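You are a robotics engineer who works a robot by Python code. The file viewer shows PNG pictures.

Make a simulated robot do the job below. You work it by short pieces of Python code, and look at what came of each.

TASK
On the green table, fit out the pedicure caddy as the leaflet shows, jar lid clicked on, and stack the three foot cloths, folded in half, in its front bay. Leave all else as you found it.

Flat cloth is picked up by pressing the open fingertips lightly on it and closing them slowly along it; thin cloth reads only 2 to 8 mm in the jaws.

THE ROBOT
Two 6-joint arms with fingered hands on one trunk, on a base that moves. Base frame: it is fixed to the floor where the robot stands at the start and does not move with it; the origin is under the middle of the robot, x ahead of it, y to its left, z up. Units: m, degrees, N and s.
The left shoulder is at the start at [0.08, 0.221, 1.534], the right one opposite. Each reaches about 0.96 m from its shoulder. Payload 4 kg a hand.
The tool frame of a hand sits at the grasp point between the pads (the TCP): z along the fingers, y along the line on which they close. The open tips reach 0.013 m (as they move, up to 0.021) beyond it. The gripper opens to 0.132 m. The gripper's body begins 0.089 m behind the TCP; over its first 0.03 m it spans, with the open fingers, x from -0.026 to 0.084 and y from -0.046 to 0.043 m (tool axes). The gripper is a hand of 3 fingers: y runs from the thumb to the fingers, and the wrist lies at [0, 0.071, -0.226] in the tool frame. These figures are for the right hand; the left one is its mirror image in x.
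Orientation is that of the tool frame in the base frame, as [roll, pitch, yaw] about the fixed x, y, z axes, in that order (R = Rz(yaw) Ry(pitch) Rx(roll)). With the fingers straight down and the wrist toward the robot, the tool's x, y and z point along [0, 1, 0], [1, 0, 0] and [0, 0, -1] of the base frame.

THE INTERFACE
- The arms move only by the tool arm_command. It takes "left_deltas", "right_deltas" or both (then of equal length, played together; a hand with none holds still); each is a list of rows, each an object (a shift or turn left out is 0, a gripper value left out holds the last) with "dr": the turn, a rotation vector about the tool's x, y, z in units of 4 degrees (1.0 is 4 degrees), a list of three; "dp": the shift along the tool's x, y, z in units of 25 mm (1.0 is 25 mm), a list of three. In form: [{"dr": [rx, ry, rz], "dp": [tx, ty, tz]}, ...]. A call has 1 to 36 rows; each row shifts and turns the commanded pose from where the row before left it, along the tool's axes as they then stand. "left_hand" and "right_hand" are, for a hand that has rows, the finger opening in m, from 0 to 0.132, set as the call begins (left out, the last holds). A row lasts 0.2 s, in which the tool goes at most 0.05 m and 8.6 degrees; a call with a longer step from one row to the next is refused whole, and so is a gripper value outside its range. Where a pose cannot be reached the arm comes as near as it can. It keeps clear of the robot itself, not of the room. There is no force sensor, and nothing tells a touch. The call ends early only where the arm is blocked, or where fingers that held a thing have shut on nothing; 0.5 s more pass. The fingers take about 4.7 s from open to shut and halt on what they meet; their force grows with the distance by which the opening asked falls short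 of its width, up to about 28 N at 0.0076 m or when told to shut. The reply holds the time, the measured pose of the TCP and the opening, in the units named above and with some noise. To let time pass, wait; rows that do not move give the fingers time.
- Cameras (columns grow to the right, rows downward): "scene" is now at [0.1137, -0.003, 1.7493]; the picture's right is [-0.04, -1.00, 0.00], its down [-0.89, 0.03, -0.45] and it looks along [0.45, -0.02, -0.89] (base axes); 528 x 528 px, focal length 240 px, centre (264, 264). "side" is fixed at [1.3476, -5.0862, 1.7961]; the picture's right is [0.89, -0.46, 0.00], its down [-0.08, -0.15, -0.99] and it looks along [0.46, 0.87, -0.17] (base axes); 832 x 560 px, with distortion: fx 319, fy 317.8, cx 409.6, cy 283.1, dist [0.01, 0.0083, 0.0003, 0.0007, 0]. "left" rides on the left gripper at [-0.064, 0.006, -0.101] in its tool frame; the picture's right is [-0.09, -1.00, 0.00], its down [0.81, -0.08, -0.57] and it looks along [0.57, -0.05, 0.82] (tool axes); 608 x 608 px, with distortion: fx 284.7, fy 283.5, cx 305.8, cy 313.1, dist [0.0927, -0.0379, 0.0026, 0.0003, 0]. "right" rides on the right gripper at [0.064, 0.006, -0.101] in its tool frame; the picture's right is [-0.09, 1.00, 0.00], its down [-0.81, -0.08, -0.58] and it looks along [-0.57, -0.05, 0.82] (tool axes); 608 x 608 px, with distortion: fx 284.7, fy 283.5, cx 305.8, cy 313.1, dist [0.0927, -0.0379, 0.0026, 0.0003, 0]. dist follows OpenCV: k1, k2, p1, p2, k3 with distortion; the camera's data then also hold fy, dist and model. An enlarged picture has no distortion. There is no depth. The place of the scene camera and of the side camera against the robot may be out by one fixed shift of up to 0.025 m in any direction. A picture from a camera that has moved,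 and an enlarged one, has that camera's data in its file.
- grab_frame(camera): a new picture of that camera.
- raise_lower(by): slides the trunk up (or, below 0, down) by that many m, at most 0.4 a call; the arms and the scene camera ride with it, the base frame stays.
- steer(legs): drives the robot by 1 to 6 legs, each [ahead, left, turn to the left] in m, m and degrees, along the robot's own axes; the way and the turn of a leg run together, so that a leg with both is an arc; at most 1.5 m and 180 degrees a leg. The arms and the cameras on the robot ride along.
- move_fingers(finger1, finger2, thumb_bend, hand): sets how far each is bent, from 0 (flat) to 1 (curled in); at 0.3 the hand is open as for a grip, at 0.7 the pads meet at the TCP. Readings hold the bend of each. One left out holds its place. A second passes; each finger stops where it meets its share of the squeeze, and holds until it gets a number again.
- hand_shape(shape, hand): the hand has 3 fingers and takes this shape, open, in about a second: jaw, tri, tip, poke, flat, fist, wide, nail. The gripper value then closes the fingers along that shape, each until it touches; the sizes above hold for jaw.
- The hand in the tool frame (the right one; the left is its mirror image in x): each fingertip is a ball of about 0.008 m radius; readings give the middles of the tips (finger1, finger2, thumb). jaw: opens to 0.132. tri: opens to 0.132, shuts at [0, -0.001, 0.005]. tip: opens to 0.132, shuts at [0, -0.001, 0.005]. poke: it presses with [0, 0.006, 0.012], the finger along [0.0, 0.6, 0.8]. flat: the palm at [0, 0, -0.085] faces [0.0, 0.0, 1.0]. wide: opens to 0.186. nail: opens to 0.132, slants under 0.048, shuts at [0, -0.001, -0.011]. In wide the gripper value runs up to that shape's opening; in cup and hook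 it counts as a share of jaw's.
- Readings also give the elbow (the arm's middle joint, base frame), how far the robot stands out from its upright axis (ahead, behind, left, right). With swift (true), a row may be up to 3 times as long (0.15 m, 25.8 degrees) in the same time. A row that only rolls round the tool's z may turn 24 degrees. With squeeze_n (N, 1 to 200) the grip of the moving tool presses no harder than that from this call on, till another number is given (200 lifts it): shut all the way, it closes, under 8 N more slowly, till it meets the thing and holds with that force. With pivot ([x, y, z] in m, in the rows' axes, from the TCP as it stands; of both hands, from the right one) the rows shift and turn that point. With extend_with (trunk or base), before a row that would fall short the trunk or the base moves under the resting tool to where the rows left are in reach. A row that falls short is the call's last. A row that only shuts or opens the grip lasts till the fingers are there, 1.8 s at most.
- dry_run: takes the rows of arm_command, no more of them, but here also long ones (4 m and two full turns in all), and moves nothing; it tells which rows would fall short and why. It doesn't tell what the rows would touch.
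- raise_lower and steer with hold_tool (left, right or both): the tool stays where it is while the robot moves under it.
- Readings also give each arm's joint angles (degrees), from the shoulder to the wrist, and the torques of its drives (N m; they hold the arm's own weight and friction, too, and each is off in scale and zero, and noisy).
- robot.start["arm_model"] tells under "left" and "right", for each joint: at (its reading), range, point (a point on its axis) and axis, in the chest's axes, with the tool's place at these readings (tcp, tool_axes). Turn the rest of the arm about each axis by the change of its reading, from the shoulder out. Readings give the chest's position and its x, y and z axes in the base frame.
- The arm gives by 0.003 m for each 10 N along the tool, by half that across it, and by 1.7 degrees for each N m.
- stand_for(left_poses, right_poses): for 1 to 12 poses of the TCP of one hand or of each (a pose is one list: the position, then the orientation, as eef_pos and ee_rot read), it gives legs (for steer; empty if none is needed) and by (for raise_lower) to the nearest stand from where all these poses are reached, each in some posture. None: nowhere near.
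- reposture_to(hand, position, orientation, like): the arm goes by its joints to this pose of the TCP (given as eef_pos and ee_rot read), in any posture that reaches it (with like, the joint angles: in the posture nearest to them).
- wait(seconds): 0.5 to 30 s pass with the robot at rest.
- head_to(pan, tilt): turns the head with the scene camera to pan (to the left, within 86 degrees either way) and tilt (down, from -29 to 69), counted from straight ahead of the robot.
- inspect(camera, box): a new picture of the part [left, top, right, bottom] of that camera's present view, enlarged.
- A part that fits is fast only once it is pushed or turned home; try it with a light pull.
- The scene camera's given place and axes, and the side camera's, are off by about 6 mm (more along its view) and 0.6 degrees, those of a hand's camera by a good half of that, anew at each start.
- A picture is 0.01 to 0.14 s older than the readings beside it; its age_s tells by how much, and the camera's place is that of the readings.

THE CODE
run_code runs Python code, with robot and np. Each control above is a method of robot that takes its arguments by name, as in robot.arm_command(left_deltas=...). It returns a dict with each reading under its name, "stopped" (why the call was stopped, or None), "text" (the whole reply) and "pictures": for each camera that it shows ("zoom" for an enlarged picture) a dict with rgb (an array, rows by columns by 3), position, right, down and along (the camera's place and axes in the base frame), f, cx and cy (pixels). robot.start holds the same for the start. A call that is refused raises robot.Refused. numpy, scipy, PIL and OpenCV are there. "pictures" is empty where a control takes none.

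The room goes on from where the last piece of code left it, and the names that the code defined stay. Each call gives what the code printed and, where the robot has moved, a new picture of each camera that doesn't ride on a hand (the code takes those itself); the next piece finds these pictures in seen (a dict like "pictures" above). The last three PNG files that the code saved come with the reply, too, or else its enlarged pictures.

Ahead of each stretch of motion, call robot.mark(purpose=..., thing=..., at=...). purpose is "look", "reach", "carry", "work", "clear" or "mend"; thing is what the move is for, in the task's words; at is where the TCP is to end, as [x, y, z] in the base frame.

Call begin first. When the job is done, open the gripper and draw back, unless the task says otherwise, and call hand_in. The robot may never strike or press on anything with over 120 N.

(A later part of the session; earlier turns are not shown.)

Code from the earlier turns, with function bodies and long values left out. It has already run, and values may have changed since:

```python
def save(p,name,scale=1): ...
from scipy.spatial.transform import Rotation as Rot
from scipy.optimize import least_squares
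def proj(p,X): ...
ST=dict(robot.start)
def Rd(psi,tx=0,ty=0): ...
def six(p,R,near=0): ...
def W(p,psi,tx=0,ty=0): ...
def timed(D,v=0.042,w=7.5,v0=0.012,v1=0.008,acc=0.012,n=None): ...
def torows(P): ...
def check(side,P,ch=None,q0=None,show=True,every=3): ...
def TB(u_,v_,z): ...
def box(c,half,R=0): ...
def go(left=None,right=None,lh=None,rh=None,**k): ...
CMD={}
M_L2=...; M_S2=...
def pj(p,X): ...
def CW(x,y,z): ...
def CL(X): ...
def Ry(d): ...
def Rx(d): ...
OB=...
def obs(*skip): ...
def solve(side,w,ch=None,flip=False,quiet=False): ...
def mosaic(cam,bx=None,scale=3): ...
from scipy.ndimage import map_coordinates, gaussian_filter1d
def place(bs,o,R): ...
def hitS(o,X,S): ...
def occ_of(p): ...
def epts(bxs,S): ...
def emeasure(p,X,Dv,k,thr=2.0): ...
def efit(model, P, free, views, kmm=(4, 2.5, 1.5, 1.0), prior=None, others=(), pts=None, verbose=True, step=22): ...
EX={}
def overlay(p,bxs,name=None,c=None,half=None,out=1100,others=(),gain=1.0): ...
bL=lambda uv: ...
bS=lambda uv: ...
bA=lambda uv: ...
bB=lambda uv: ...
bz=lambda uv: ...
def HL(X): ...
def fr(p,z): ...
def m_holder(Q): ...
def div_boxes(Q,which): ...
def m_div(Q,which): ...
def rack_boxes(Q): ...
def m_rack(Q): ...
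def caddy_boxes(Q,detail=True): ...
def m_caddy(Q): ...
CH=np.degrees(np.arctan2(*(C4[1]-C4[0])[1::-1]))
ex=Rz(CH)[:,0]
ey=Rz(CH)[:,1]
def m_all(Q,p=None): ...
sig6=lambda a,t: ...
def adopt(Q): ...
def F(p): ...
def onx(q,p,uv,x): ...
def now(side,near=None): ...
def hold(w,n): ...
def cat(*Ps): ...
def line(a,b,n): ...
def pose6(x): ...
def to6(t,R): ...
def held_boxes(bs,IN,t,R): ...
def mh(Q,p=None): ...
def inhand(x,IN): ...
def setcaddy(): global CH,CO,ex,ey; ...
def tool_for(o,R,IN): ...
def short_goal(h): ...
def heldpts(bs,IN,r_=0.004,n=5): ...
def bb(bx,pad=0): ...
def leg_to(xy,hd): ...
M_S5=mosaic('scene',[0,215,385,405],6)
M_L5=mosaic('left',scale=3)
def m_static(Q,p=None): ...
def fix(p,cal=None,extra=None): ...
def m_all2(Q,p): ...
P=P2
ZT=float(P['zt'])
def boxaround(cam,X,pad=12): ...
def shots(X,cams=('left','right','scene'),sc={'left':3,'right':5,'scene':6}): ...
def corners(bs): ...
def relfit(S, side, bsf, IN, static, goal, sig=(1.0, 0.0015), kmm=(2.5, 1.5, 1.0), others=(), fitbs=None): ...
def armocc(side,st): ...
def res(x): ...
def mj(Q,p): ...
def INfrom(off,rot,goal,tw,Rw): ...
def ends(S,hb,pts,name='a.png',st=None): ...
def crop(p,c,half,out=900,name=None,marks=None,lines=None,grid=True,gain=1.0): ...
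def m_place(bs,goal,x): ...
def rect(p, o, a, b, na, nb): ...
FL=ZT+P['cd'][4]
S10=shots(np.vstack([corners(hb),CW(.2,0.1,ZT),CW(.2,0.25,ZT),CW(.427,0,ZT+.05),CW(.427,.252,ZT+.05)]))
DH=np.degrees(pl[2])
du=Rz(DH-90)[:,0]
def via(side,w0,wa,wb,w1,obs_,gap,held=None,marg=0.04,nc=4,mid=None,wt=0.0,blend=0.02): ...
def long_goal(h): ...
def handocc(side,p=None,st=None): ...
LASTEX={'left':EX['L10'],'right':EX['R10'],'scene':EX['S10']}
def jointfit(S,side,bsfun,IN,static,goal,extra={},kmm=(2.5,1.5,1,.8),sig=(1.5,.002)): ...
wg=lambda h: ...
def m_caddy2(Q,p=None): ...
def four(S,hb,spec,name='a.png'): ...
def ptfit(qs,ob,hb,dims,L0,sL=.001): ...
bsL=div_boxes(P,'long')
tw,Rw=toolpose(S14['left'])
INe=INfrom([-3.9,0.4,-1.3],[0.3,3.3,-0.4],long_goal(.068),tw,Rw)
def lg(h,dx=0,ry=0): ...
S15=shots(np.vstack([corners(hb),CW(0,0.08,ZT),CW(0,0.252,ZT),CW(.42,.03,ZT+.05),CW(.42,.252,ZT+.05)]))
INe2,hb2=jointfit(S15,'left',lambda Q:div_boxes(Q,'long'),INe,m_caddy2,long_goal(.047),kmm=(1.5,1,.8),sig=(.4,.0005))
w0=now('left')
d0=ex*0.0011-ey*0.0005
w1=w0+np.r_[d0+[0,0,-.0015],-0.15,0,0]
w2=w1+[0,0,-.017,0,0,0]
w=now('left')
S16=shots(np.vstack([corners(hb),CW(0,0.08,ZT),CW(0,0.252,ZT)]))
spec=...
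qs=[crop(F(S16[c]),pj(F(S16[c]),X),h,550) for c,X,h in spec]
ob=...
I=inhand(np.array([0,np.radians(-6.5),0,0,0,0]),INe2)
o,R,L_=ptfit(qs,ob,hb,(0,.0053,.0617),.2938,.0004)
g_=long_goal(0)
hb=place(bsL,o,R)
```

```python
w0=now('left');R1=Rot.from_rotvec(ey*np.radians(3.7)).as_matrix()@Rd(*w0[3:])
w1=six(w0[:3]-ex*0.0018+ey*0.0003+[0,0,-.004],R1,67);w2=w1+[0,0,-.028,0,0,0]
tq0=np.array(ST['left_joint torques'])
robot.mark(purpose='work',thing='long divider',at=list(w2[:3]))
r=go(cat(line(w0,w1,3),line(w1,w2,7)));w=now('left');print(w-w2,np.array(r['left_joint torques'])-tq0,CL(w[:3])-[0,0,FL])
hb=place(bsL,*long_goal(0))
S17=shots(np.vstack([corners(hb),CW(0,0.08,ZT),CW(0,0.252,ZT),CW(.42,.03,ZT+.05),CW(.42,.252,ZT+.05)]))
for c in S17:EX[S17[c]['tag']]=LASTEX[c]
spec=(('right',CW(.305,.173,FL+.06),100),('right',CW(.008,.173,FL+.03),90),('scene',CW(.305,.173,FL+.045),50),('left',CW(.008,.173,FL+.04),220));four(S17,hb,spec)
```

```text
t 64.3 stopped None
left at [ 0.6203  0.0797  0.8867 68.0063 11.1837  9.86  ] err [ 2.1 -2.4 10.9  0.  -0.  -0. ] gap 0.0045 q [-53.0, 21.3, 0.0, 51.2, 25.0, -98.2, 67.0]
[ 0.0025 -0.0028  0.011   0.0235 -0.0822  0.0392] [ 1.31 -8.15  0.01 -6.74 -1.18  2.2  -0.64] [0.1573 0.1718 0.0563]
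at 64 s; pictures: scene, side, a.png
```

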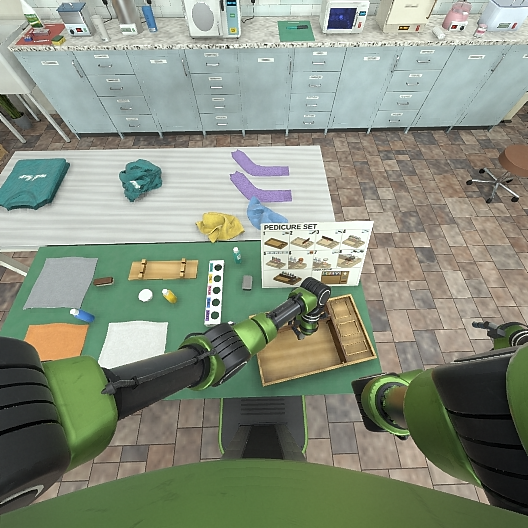

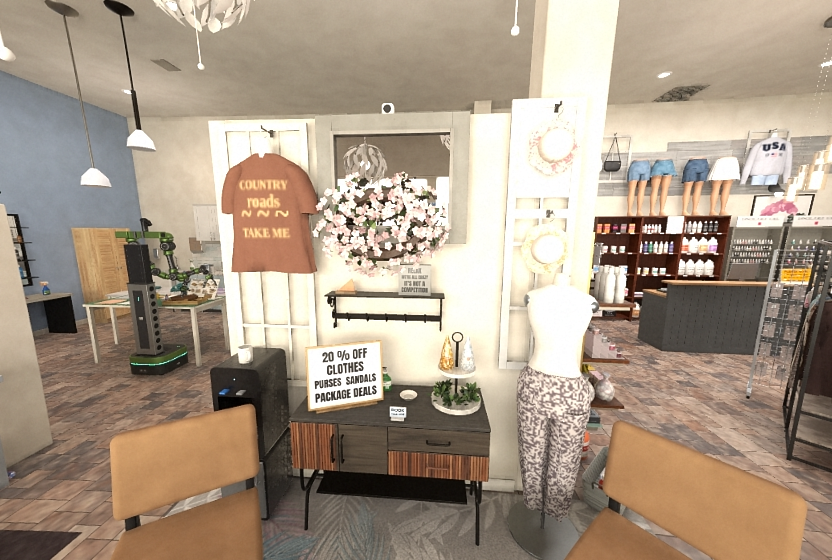

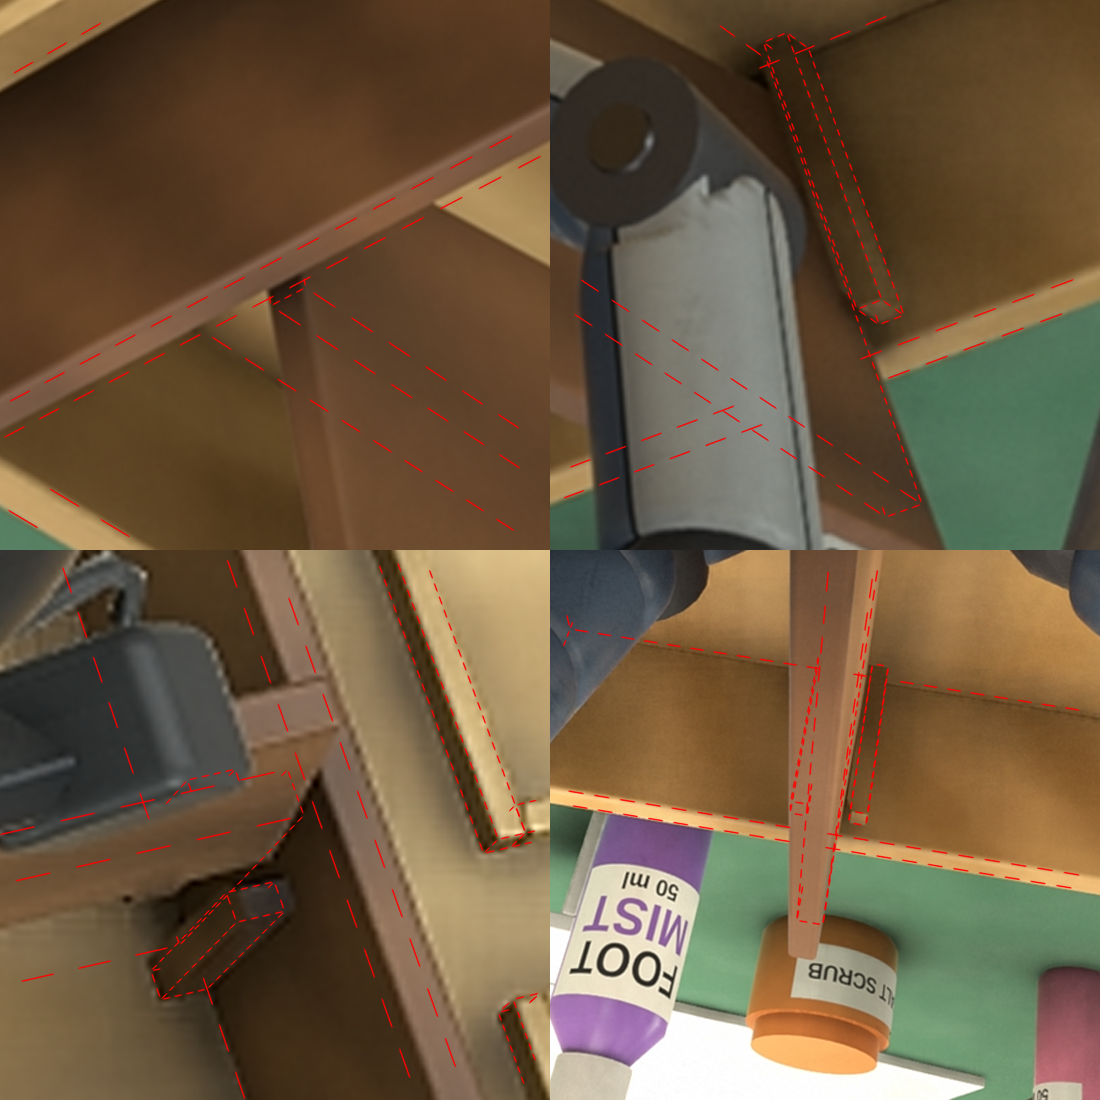

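```python
def zoomat(cam,X,n=6):
    p=robot.grab_frame(camera=cam)['pictures'][cam];p['cam']=cam;uv=proj(fix(p),np.array(X));N=p['rgb'].shape[0];h=N/n/2
    uv=np.clip(uv,h,N-h);z=robot.inspect(camera=cam,box=[int(uv[0]-h),int(uv[1]-h),int(uv[0]+h),int(uv[1]+h)])['pictures']['zoom'];z['cam']=cam;return fix(z,None,LASTEX[cam])
def zavg(cam,X,n=6,k=4):
    zs=[zoomat(cam,X,n) for _ in range(k)];z=dict(zs[0]);z['rgb']=np.mean([a['rgb'] for a in zs],0).astype(np.uint8);return z
zs=zavg('scene',CW(.30,.173,FL+.04),n=12)
q=crop(zs,pj(zs,CW(.30,.173,FL+.04)),zs['f']*0.028,1000,gain=1.8);save(q,'a.png');q17=q
Sc5=F(S10['scene'])
zl=mosaic('left',[200,0,420,200],3);save(zl,'b.png')
print(ST['left_fingertips'])
qs=[crop(F(S17[c]),pj(F(S17[c]),X),h,550) for c,X,h in (('right',CW(.305,.173,FL+.08),140),('right',CW(.008,.173,FL+.035),110))]
save(np.hstack([a['rgb'] for a in qs]),'c.png')
```

```text
Traceback (most recent call last):
  File "code64", line 9, in <module>
    zl=mosaic('left',[200,0,420,200],3);save(zl,'b.png')
  File "code25", line 10, in mosaic
    m=_mosaic(cam,bx,scale);m['st']=dict(ST)
  File "code12", line 9, in mosaic
    r=robot.inspect(camera=cam,box=[int(x),int(y),min(N,int(x)+int(step)),min(N,int(y)+int(step))]);tiles.append(r['pictures']['zoom']);sts.append(state_of(r))
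Refused: -2 is not a number from 0 to 608
at 64 s; pictures: a.png
```

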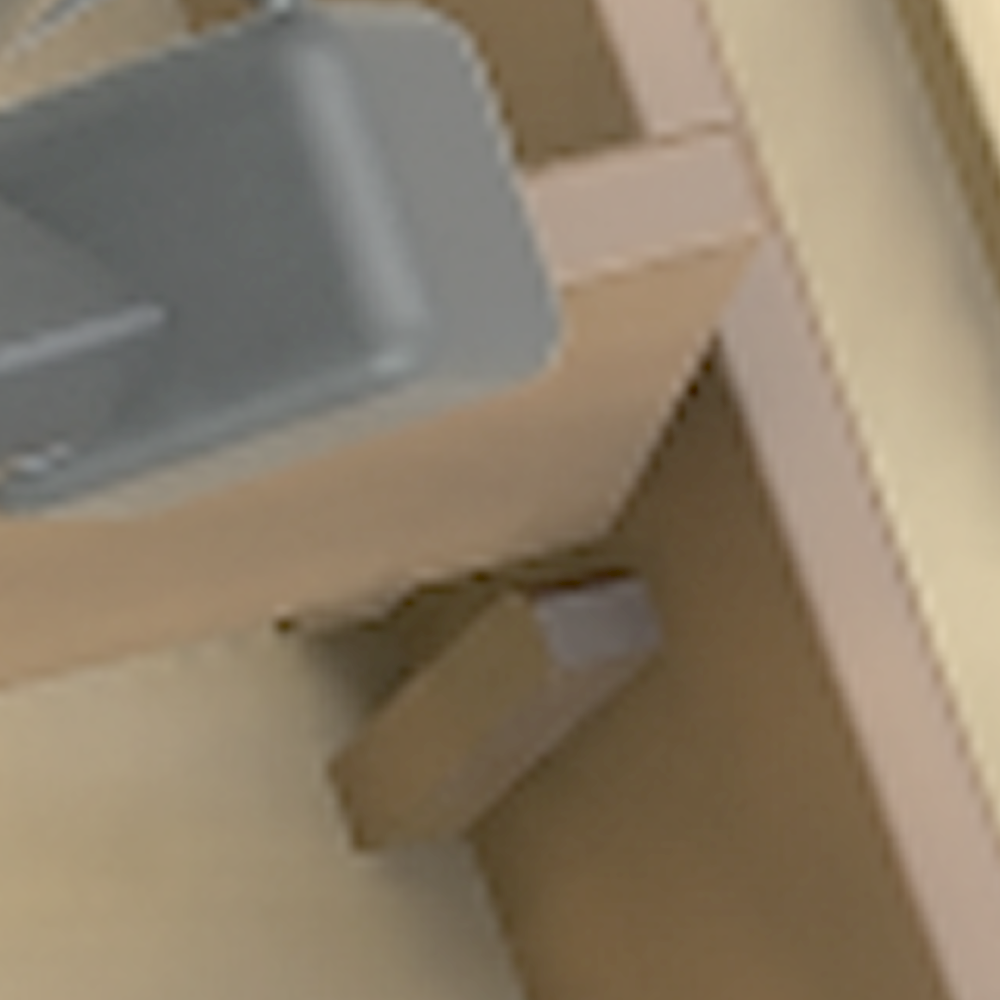

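```python
spec=(('right',CW(.305,.173,FL+.08),140),('right',CW(.008,.173,FL+.035),110),('scene',CW(.305,.173,FL+.06),40),('left',CW(.008,.173,FL+.04),220))
qs=[crop(F(S17[c]),pj(F(S17[c]),X),h,600,gain=1.5) for c,X,h in spec]
save(np.vstack([np.hstack([a['rgb'] for a in qs[:2]]),np.hstack([a['rgb'] for a in qs[2:]])]),'a.png')
save(crop(F(S17['left']),pj(F(S17['left']),w[:3]),(500,750),1200),'b.png')
print(ST['left_fingertips'])
```

```text
[[-0.0119, 0.0095, 0.0044], [0.0113, 0.0106, 0.0056], [0.0002, -0.0063, 0.0008]]
at 64 s; pictures: a.png, b.png
```

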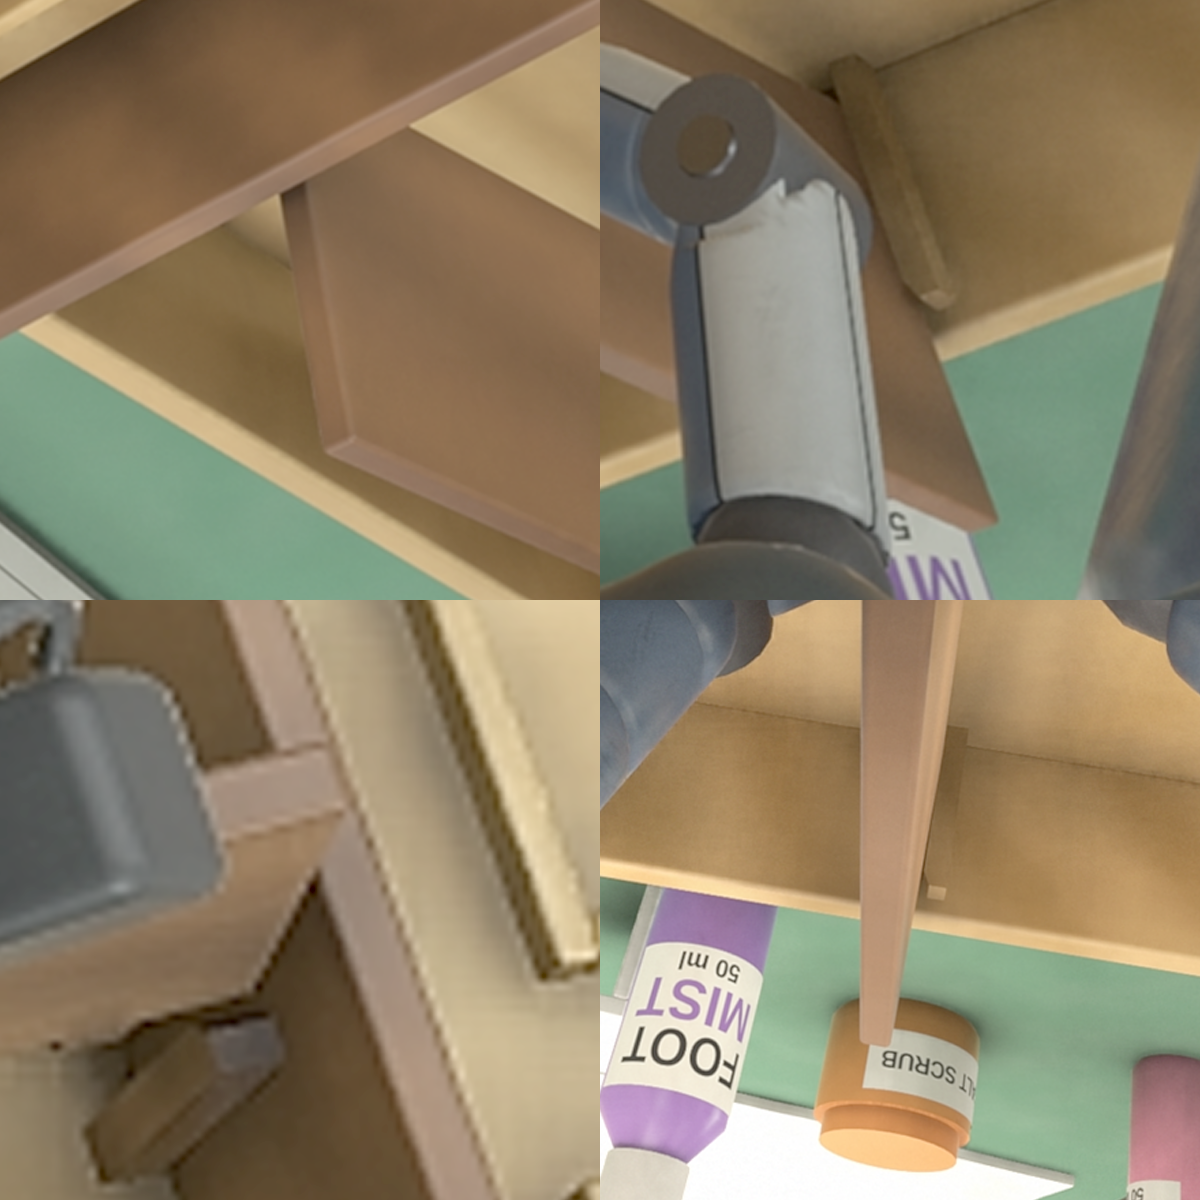

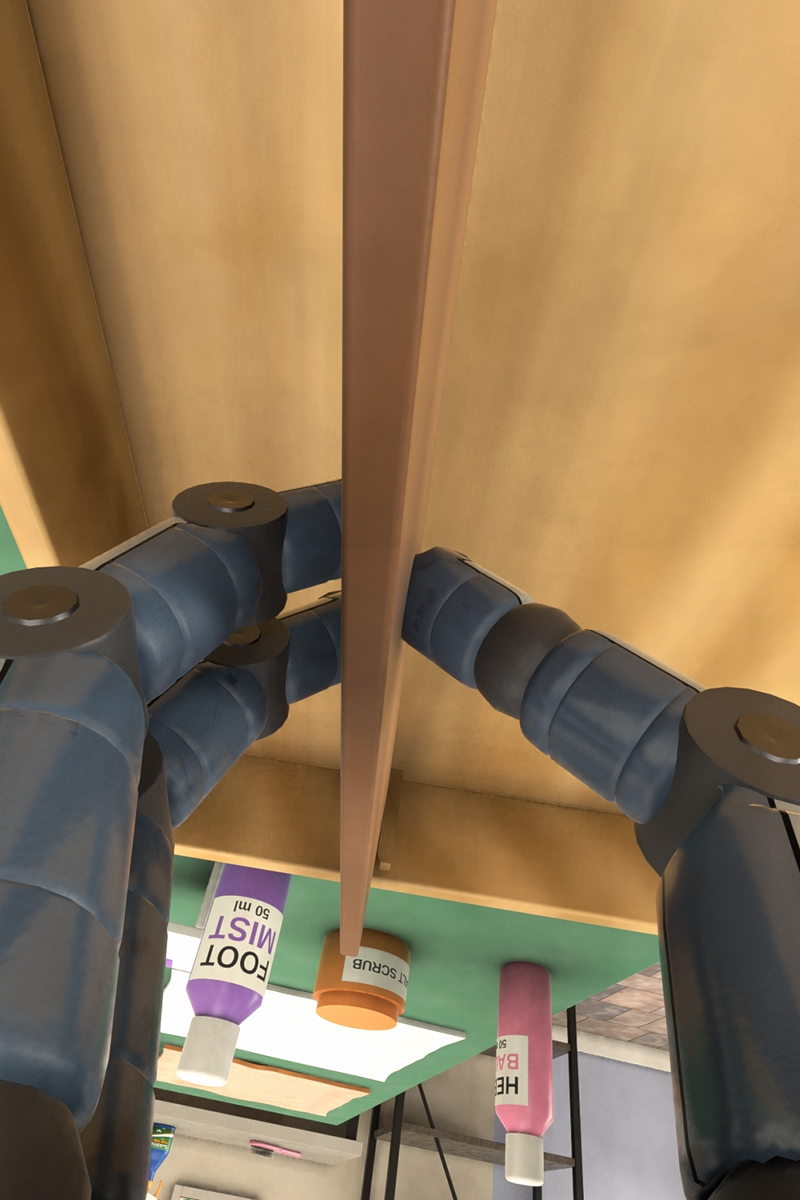

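```python
ob=[(0,(1,1,1),(328,453)),(0,(1,-1,1),(353,438)),(1,(-1,-1,1),(397,521)),(1,(-1,1,1),(371,533)),(1,(-1,-1,0),(238,98)),(2,(1,1,1),(324,148)),(2,(1,-1,1),(345,207)),(2,(1,-1,0),(254,386)),(3,(-1,1,1),(260,443)),(3,(-1,-1,1),(290,444))]
hb0=place(bsL,long_goal(.022)[0]+ex*.005,long_goal(0)[1]@Ry(-6.5)@Rx(-3))
o,R,L_=ptfit(qs,ob,hb0,(0,.0053,.0617),.2938,.002);g_=long_goal(0)
print(((o-g_[0])@g_[1]*1e3).round(1),Rot.from_matrix(g_[1].T@R).as_rotvec(degrees=True).round(2))
hb=place(bsL,o,R);print(np.array([(CL(x)-[0,0,FL]).round(4) for x in corners(hb)]));four(S17,hb,spec)
print('pinch',CL(w[:3]+Rd(*w[3:])@[0,0,.004])-[0,0,FL])
```

```text
res mm [-0.5  0.1 -0.1  0.4 -0.  -0.1 -0.8 -0.4  0.7  1.   0.1 -0.1  0.2  0.1 -0.4  0.6  0.5 -0.7 -0.1  0.1] L 0.2935
[ 2.9 -0.5 22.6] [-1.15 -6.27  0.15]
[[0.0131 0.1691 0.0066]
 [0.0063 0.1704 0.0683]
 [0.0131 0.1747 0.0065]
 [0.0063 0.1759 0.0682]
 [0.3051 0.1702 0.0387]
 [0.2983 0.1715 0.1004]
 [0.3051 0.1757 0.0386]
 [0.2983 0.177  0.1002]]
pinch [0.1564 0.1723 0.0525]
at 64 s; pictures: a.png
```

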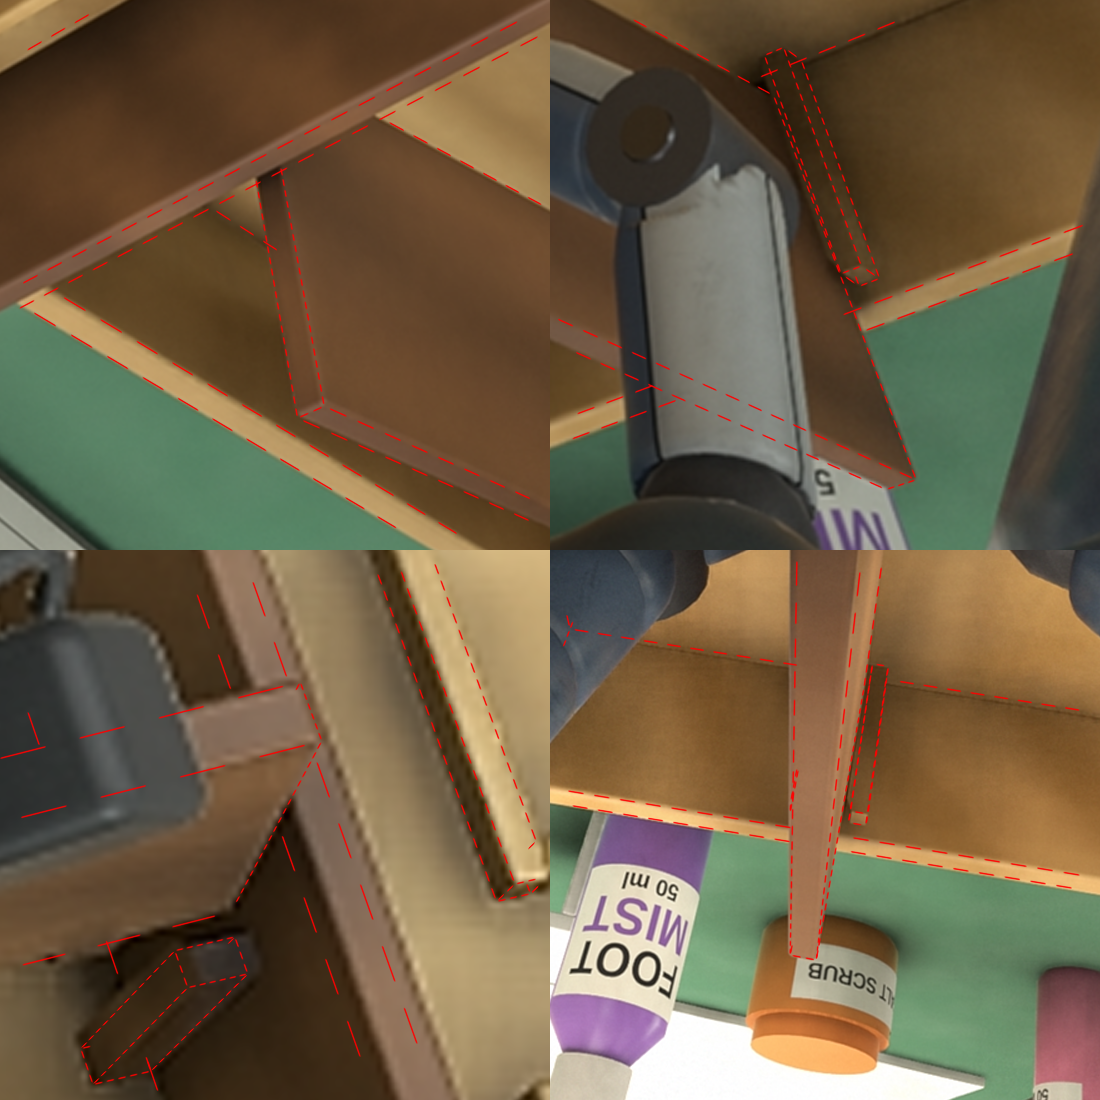

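```python
w0=now('left');off=w0-w2;off[3:]=0
robot.mark(purpose='mend',thing='long divider',at=list(CW(.268,.1738,FL+.085)))
r=go(line(w0,w0+off*0.95,3));w0=now('left');print(CL(w0[:3])-[0,0,FL],np.array(r['left_joint torques'])-tq0)
Rg=Rot.from_rotvec(ey*np.radians(-8)).as_matrix()@Rd(CH+90)@Rx(-6)
w1=six(CW(.268,.1738,FL+.085),Rg,67);solve('left',w1);solve('left',w1-[0,0,.038,0,0,0])
PL=cat(hold(w0,3),line(w0,w1,8))
d=robot.dry_run(left_deltas=torows(PL))['text'];print(d);assert 'every row' in d
r=go(PL,lh=0.028);w=now('left');print(CL(w[:3])-[0,0,FL])
S18=shots(np.vstack([corners(hb),CW(0,0.08,ZT),CW(0,0.252,ZT),CW(.42,.03,ZT+.05),CW(.42,.252,ZT+.05)]))
for c in S18:EX[S18[c]['tag']]=LASTEX[c]
spec=(('right',CW(.305,.173,FL+.08),140),('right',CW(.008,.173,FL+.035),110),('scene',CW(.008,.173,FL+.04),50),('left',CW(.30,.173,FL+.07),260));four(S18,hb,spec)
L_=F(S18['left']);save(crop(L_,pj(L_,CW(.301,.173,FL+.039)),170,900,gain=1.5),'b.png')
```

```text
t 65.4 stopped None
left at [ 0.6204  0.0797  0.8876 67.9238 11.0512 10.0096] err [-2.7  3.1 -9.6 -0.1 -0.1  0.1] gap 0.0039 q [-53.1, 21.0, 0.0, 52.0, 25.1, -98.7, 67.3]
[0.1576 0.172  0.0572] [ 0.88 -0.24 -0.05 -0.57 -0.49  0.15 -0.02]
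q [-54.  24.  52.  34. -86.  57.] margin [ 53.  90.  31. 130.  29. 115.]
q [-54.  29.  38.  35. -78.  52.] margin [ 53.  95.  13. 129.  37. 120.]
every row is in reach
left fingertips at the last pose, as now bent (base frame): [[0.74, 0.044, 0.912], [0.718, 0.053, 0.907], [0.723, 0.034, 0.911]]
t 69.0 stopped None
left at [ 0.7248  0.0391  0.9132 68.3008  2.4289 -9.4835] err [ 0.7 -0.6 -2.2 -0.2 -0.2  0.2] gap 0.0279 q [-54.0, 23.8, 0.0, 52.9, 34.0, -86.4, 57.6]
[0.2697 0.1733 0.0828]
at 69 s; pictures: scene, side, a.png, b.png
```

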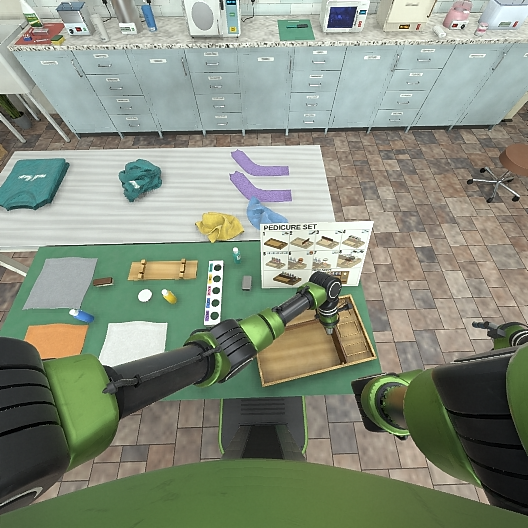

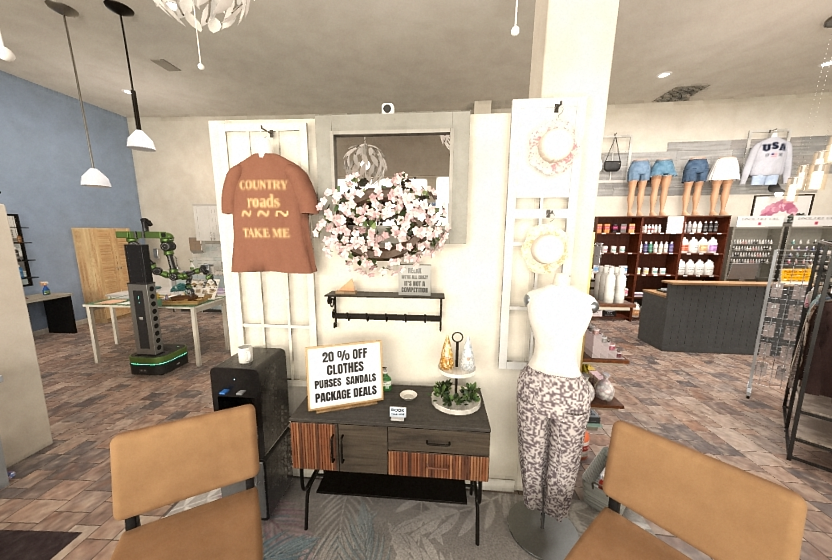

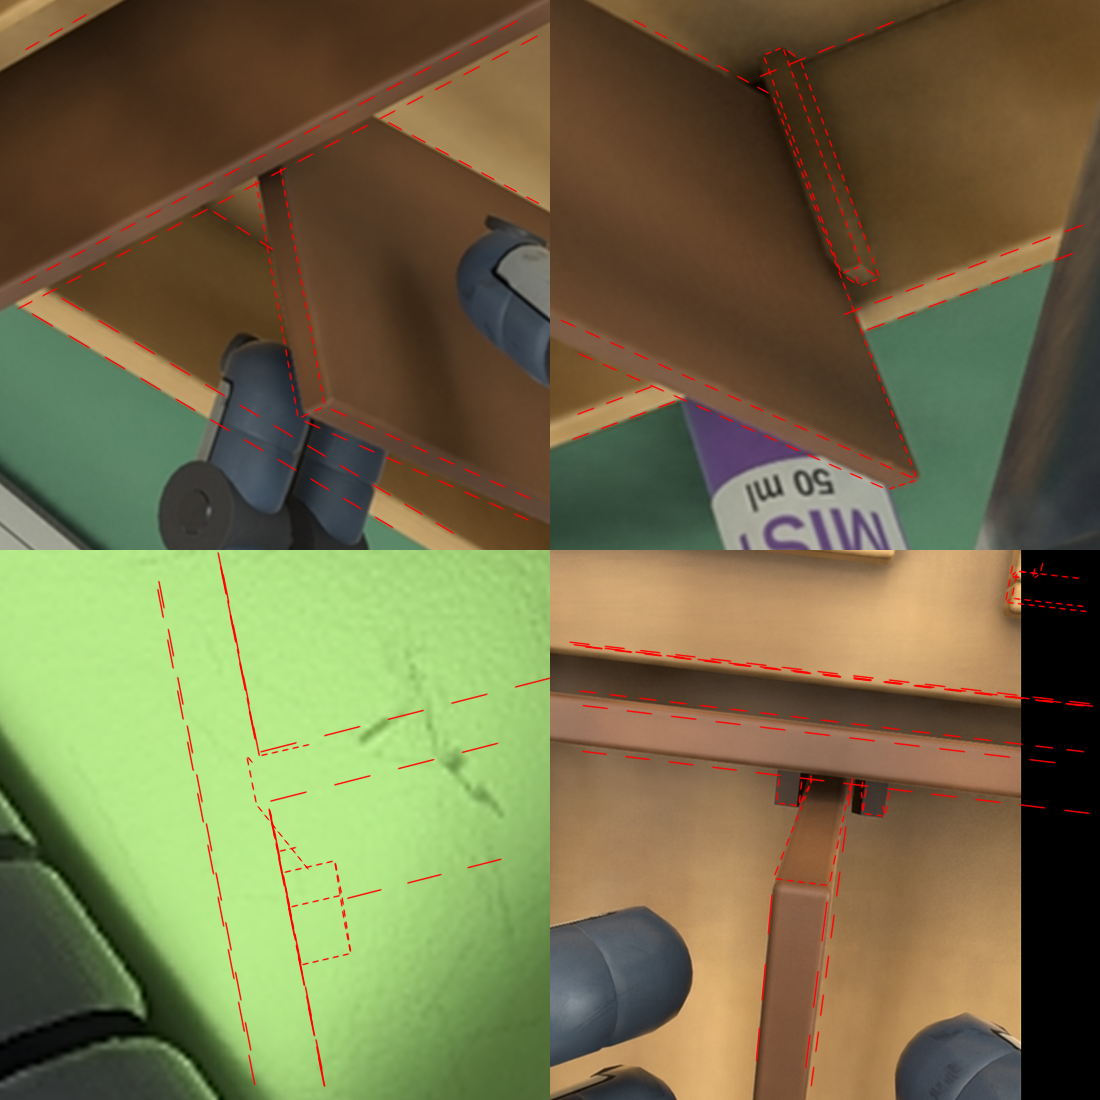

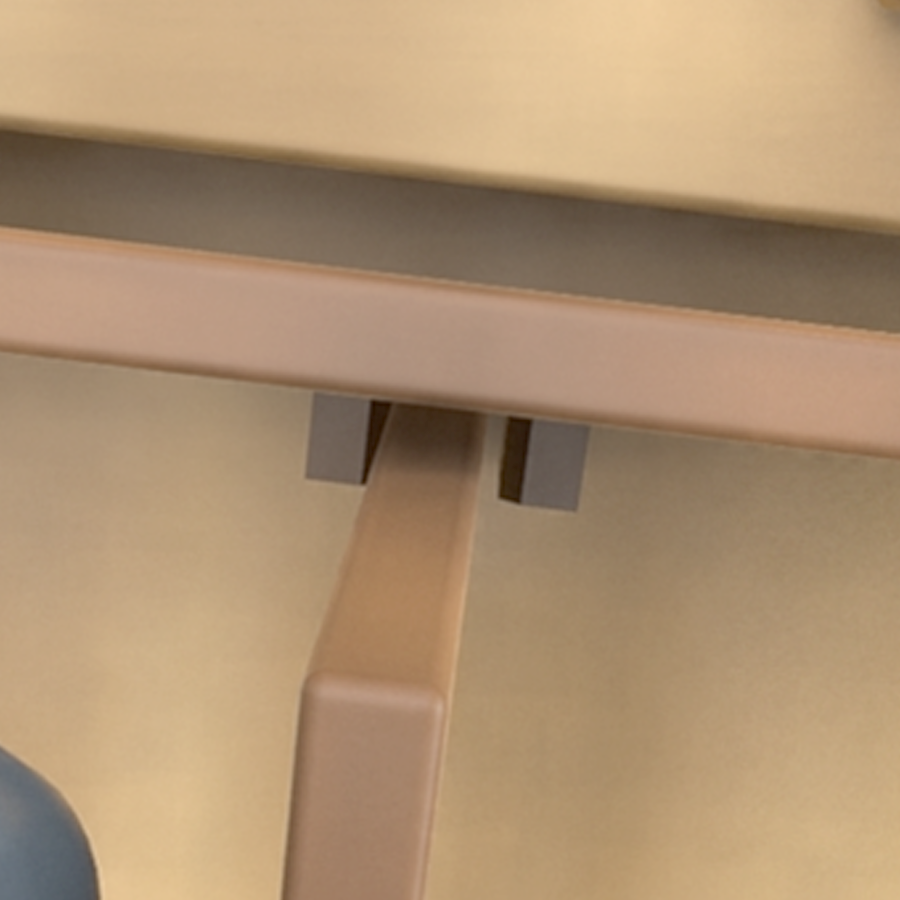

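```python
tq0=np.array(ST['left_joint torques'])
r=go(hold(w,1),lh=0.0);w0=now('left');print(CL(w0[:3])-[0,0,FL],r['left_fingertips'])
R1=Rot.from_rotvec(ey*np.radians(5)).as_matrix()@Rd(*w0[3:])
w1=six(w0[:3]+ex*0.0025-ey*0.0004+[0,0,-.0385],R1,67)
robot.mark(purpose='work',thing='long divider',at=list(w1[:3]))
r=go(line(w0,w1,9));w=now('left');print(w-w1,np.array(r['left_joint torques'])-tq0,CL(w[:3])-[0,0,FL])
hb=place(bsL,*long_goal(0))
S19=shots(np.vstack([corners(hb),CW(0,0.08,ZT),CW(0,0.252,ZT),CW(.42,.03,ZT+.05),CW(.42,.252,ZT+.05)]))
for c in S19:EX[S19[c]['tag']]=LASTEX[c]
spec=(('right',CW(.305,.173,FL+.06),140),('right',CW(.008,.173,FL+.035),110),('scene',CW(.2,.173,FL+.04),160),('left',CW(.30,.173,FL+.05),260));four(S19,hb,spec)
```

```text
t 71.2 stopped None
left at [ 0.725   0.0392  0.9127 68.4008  2.4454 -9.4793] err [-0.5  0.6 -0.5  0.1  0.1  0. ] gap 0.0027 q [-54.0, 23.8, 0.0, 52.8, 34.0, -86.3, 57.6]
[0.2698 0.1734 0.0822] [[-0.0122, 0.0095, 0.0049], [0.012, 0.0086, 0.0049], [0.0002, -0.0082, 0.0031]]
t 73.5 stopped None
left at [ 0.7277  0.0382  0.8773 68.1546  4.353  -4.9829] err [-0.1  0.8  3.2  0.   0.1 -0.1] gap 0.003 q [-55.1, 34.8, 0.0, 27.7, 33.0, -77.3, 53.7]
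[ 0.0004  0.0002  0.003   0.0123  0.1236 -0.0634] [ 0.18 -0.26  0.18 -2.32 -0.34 -0.19  0.09] [0.2726 0.1734 0.0468]
at 74 s; pictures: scene, side, a.png
```

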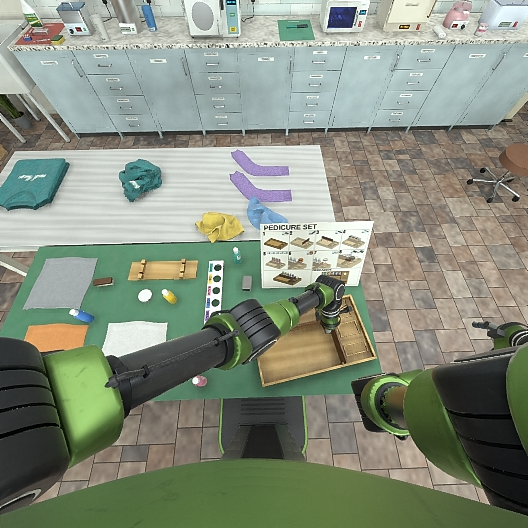

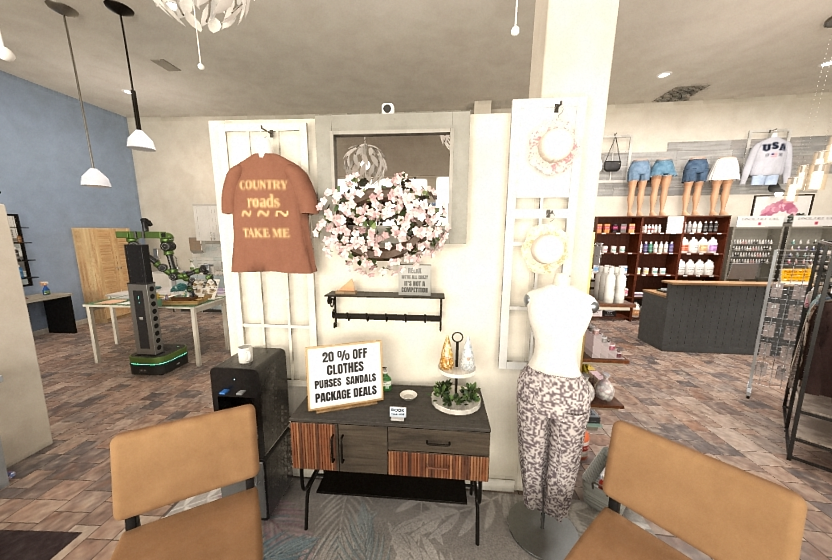

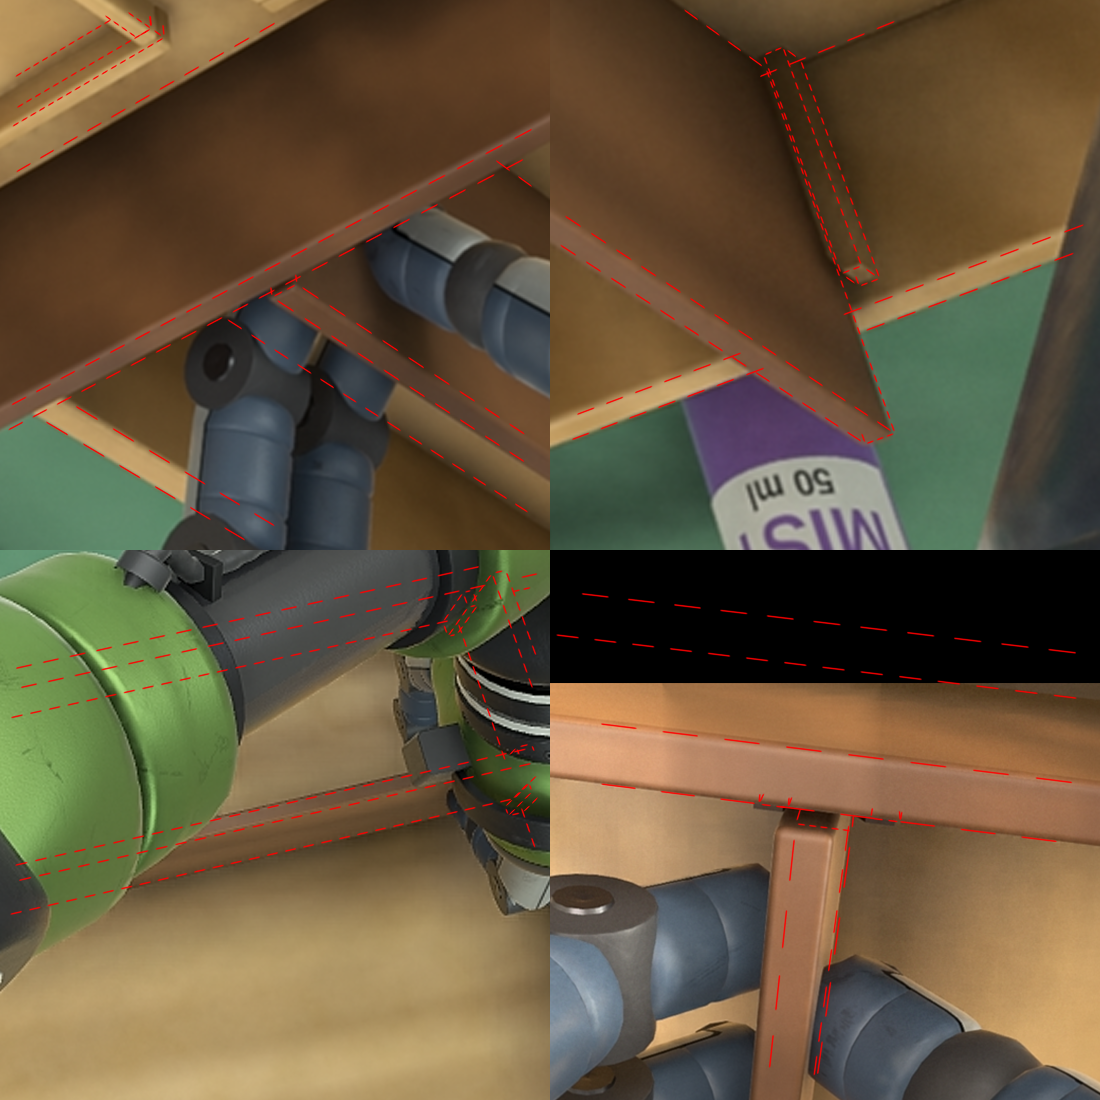

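```python
oR,RR=fr(P['rp'],ZT);S5=F(M_S5);L2=F(M_L2);L5=F(M_L5)
def holes(p,oR,RR,name=None):
    s=.0002;im=rect(p,oR+RR@[-.15,.04,P['rd'][2]],RR[:,0]*s,-RR[:,1]*s,1500,400)
    hsv=im.astype(int);wh=(hsv.min(2)>205).astype(np.uint8);out=[]
    for x0 in(-.108,-.054,0,.054,.108):
        c=np.array([(x0+.15)/s,(.04-.007)/s])
        for it in range(2):
            th=np.linspace(0,2*np.pi,72,endpoint=False);rr=np.arange(55,115,.5);X=c[0]+np.cos(th)[:,None]*rr;Y=c[1]+np.sin(th)[:,None]*rr
            v_=map_coordinates(im.min(2).astype(float),[Y,X],order=1);j=(v_>225).argmax(1);ok=j>0;pts=np.c_[X[np.arange(72),j],Y[np.arange(72),j]][ok]
            f=least_squares(lambda x:np.linalg.norm(pts-x[:2],axis=1)-x[2],[*c,87],loss='cauchy').x;c=f[:2]
        out.append([f[0]*s-.15,.04-f[1]*s,f[2]*s*2])
    return np.array(out),im
ims=[]
for p in(S5,L2,F(M_S2)):h_,im=holes(p,oR,RR);print(h_.round(4).tolist());ims.append(im)
save(np.vstack(ims),'a.png');print(P['rd'])
```

```text
[[-0.1061, 0.008, 0.0348], [-0.0529, 0.008, 0.0347], [0.0001, 0.008, 0.0347], [0.0532, 0.008, 0.0348], [0.1063, 0.008, 0.0348]]
[[-0.106, 0.0079, 0.0346], [-0.053, 0.0079, 0.0345], [0.0001, 0.0079, 0.0345], [0.0532, 0.008, 0.0345], [0.1063, 0.008, 0.0346]]
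[[-0.106, 0.008, 0.0348], [-0.053, 0.008, 0.0349], [0.0002, 0.008, 0.0349], [0.0533, 0.008, 0.0349], [0.1063, 0.008, 0.0349]]
[0.2817 0.0618 0.0424 0.0044 0.0043]
at 74 s; pictures: a.png
```

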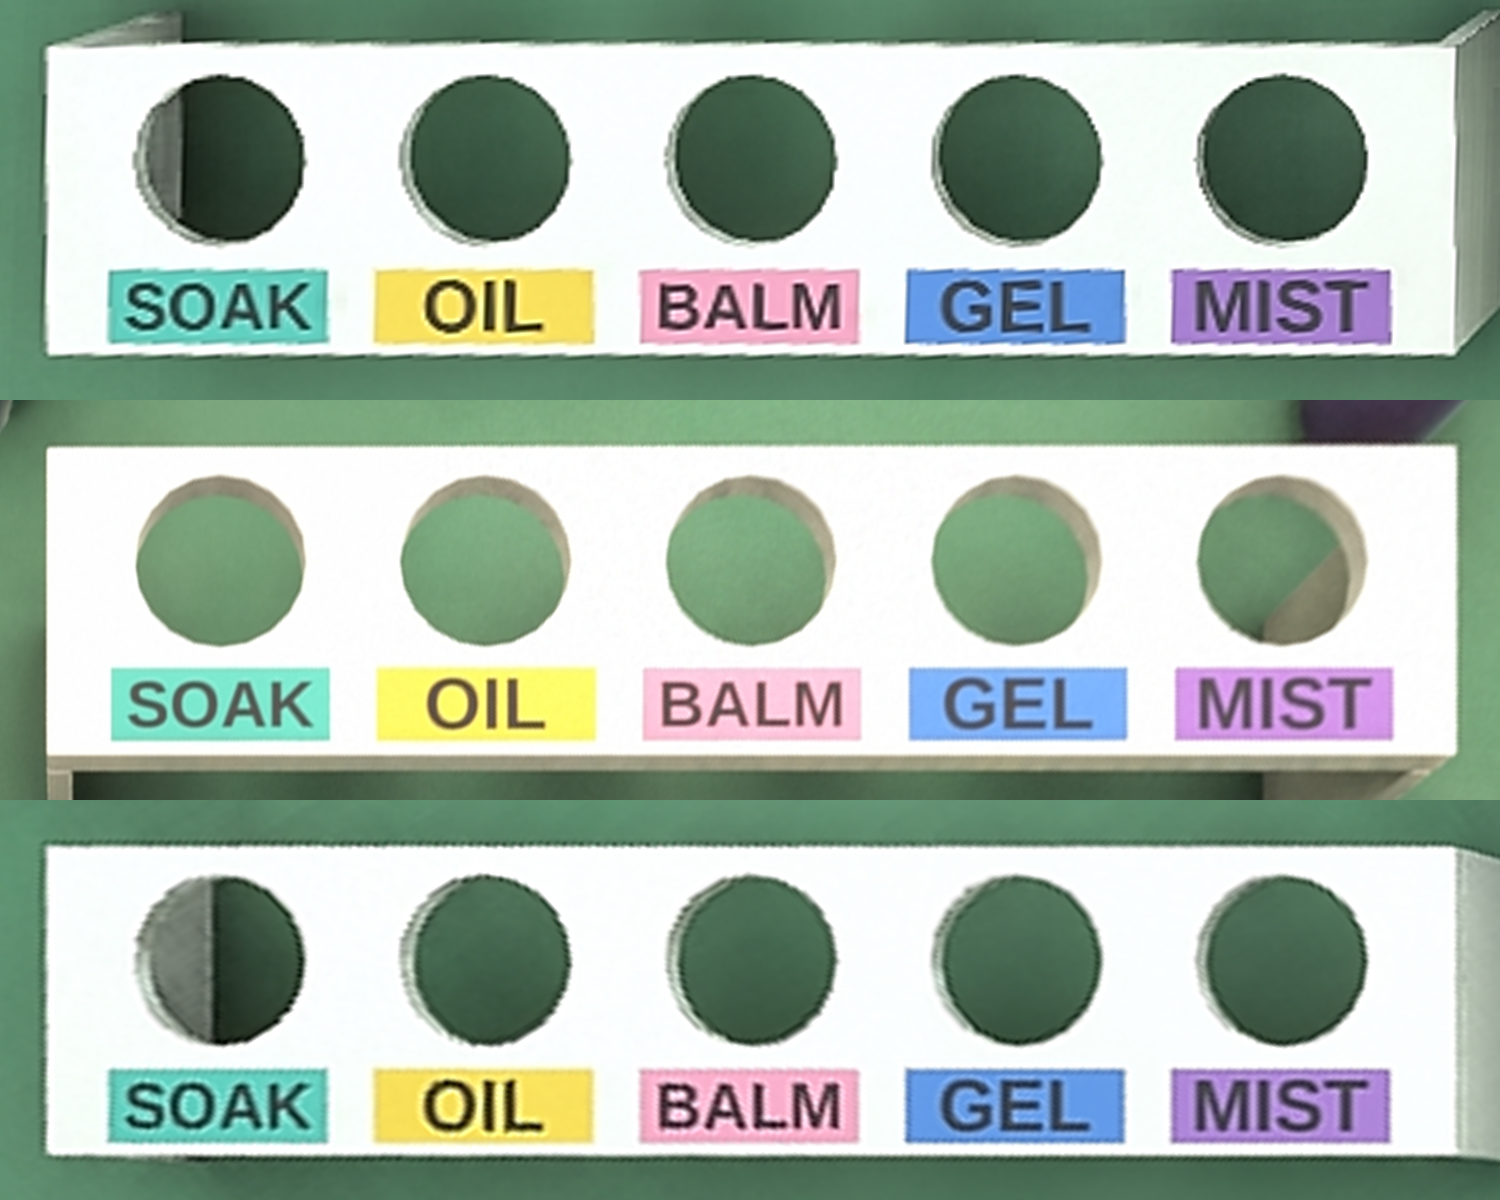

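```python
OB['long']=place(bsL,*long_goal(0))[0];OB['holder']=box([*(np.array([*P['p_long'][:2],0])+du*0.022)[:2],ZT+.013],[.15,.045,.013],DH)
RH=np.degrees(P['rp'][2]);gR=six(oR+RR@[0,.028,.0446],Rd(RH+90)@Rx(-6),-30)
w0=CMD['left'].copy();wa=w0+[0,0,.04,0,0,0];wb=gR+[0,0,.04,0,0,0]
D=via('left',w0,wa,wb,gR,obs(),0.02,marg=0.04,nc=5,mid=[solve('left',W(TB(.33,.43,.98),20,8,-12))])
PL=cat(hold(w0,2),timed(D,w=7.5,v0=0.006,v1=0.004));check('left',PL,every=2)
d=robot.dry_run(left_deltas=torows(PL))['text'];print(d)
```

```text
q [ -40.    7.   89.   -1. -122.    4.] margin [ 67.  73.  58. 163.  -7. 168.]
q [-55.  29.  44.  32. -87.  59.] margin [ 52.  95.  19. 132.  28. 113.]
q [-15.   7.  76. -33. -92. -73.] margin [ 92.  73.  71. 131.  23.  99.]
clear [0.012 0.034 0.048 0.054 0.049 0.042 0.04  0.045 0.053 0.061 0.06  0.061 0.072 0.068 0.053 0.041] max tilt 10 len 0.46
0 [ 0.728  0.037  0.874 68.124  4.214 -4.906] [-55.  39.  19.  34. -74.  51.] elbow [0.47 0.08 1.32] 
2 [ 0.728  0.037  0.874 68.124  4.214 -4.906] [-55.  39.  19.  34. -74.  51.] elbow [0.47 0.08 1.32] 
4 [ 0.728  0.038  0.907 68.016  4.191 -4.893] [-55.  30.  41.  32. -85.  58.] elbow [0.42 0.08 1.28] 
6 [ 0.72   0.084  0.949 56.536  3.069 -4.71 ] [ -50.   29.   51.   28. -101.   49.] elbow [0.41 0.09 1.28] 
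8 [ 0.688  0.136  0.937 42.365  2.613 -6.799] [ -45.   25.   56.   19. -108.   31.] elbow [0.39 0.11 1.26] 
10 [ 0.655  0.186  0.926 28.189  1.591 -8.924] [ -40.   21.   60.    9. -111.   11.] elbow [0.36 0.12 1.25] 
12 [ 0.617  0.235  0.919 13.904  0.111 -9.756] [ -34.   18.   64.   -3. -112.  -10.] elbow [0.34 0.12 1.24] 
14 [ 0.573  0.28   0.914 -0.377 -1.628 -8.985] [ -28.   14.   68.  -14. -110.  -31.] elbow [0.31 0.13 1.23] 
16 [  0.53    0.324   0.922 -14.586  -2.924  -7.116] [ -23.   11.   73.  -24. -106.  -51.] elbow [0.29 0.13 1.23] 
18 [  0.489   0.361   0.921 -27.403  -3.208  -5.321] [-17.   8.  76. -31. -98. -68.] elbow [0.27 0.13 1.22] 
20 [  0.47    0.373   0.888 -32.804  -3.251  -5.043] [-15.   8.  71. -33. -89. -72.] elbow [0.27 0.13 1.22] 
22 [  0.47    0.373   0.867 -32.804  -3.251  -5.043] [-15.   9.  66. -33. -86. -69.] elbow [0.27 0.13 1.22] 
left rows 22 worst margin(deg,row,joint) (np.float64(3.1), 12, 4) err 0.0000 max dq 11.1 min elbow z 1.22
every row is in reach
left fingertips at the last pose, as now bent (base frame): [[0.471, 0.359, 0.864], [0.484, 0.379, 0.864], [0.463, 0.378, 0.864]]
at 74 s; pictures: scene, side
```

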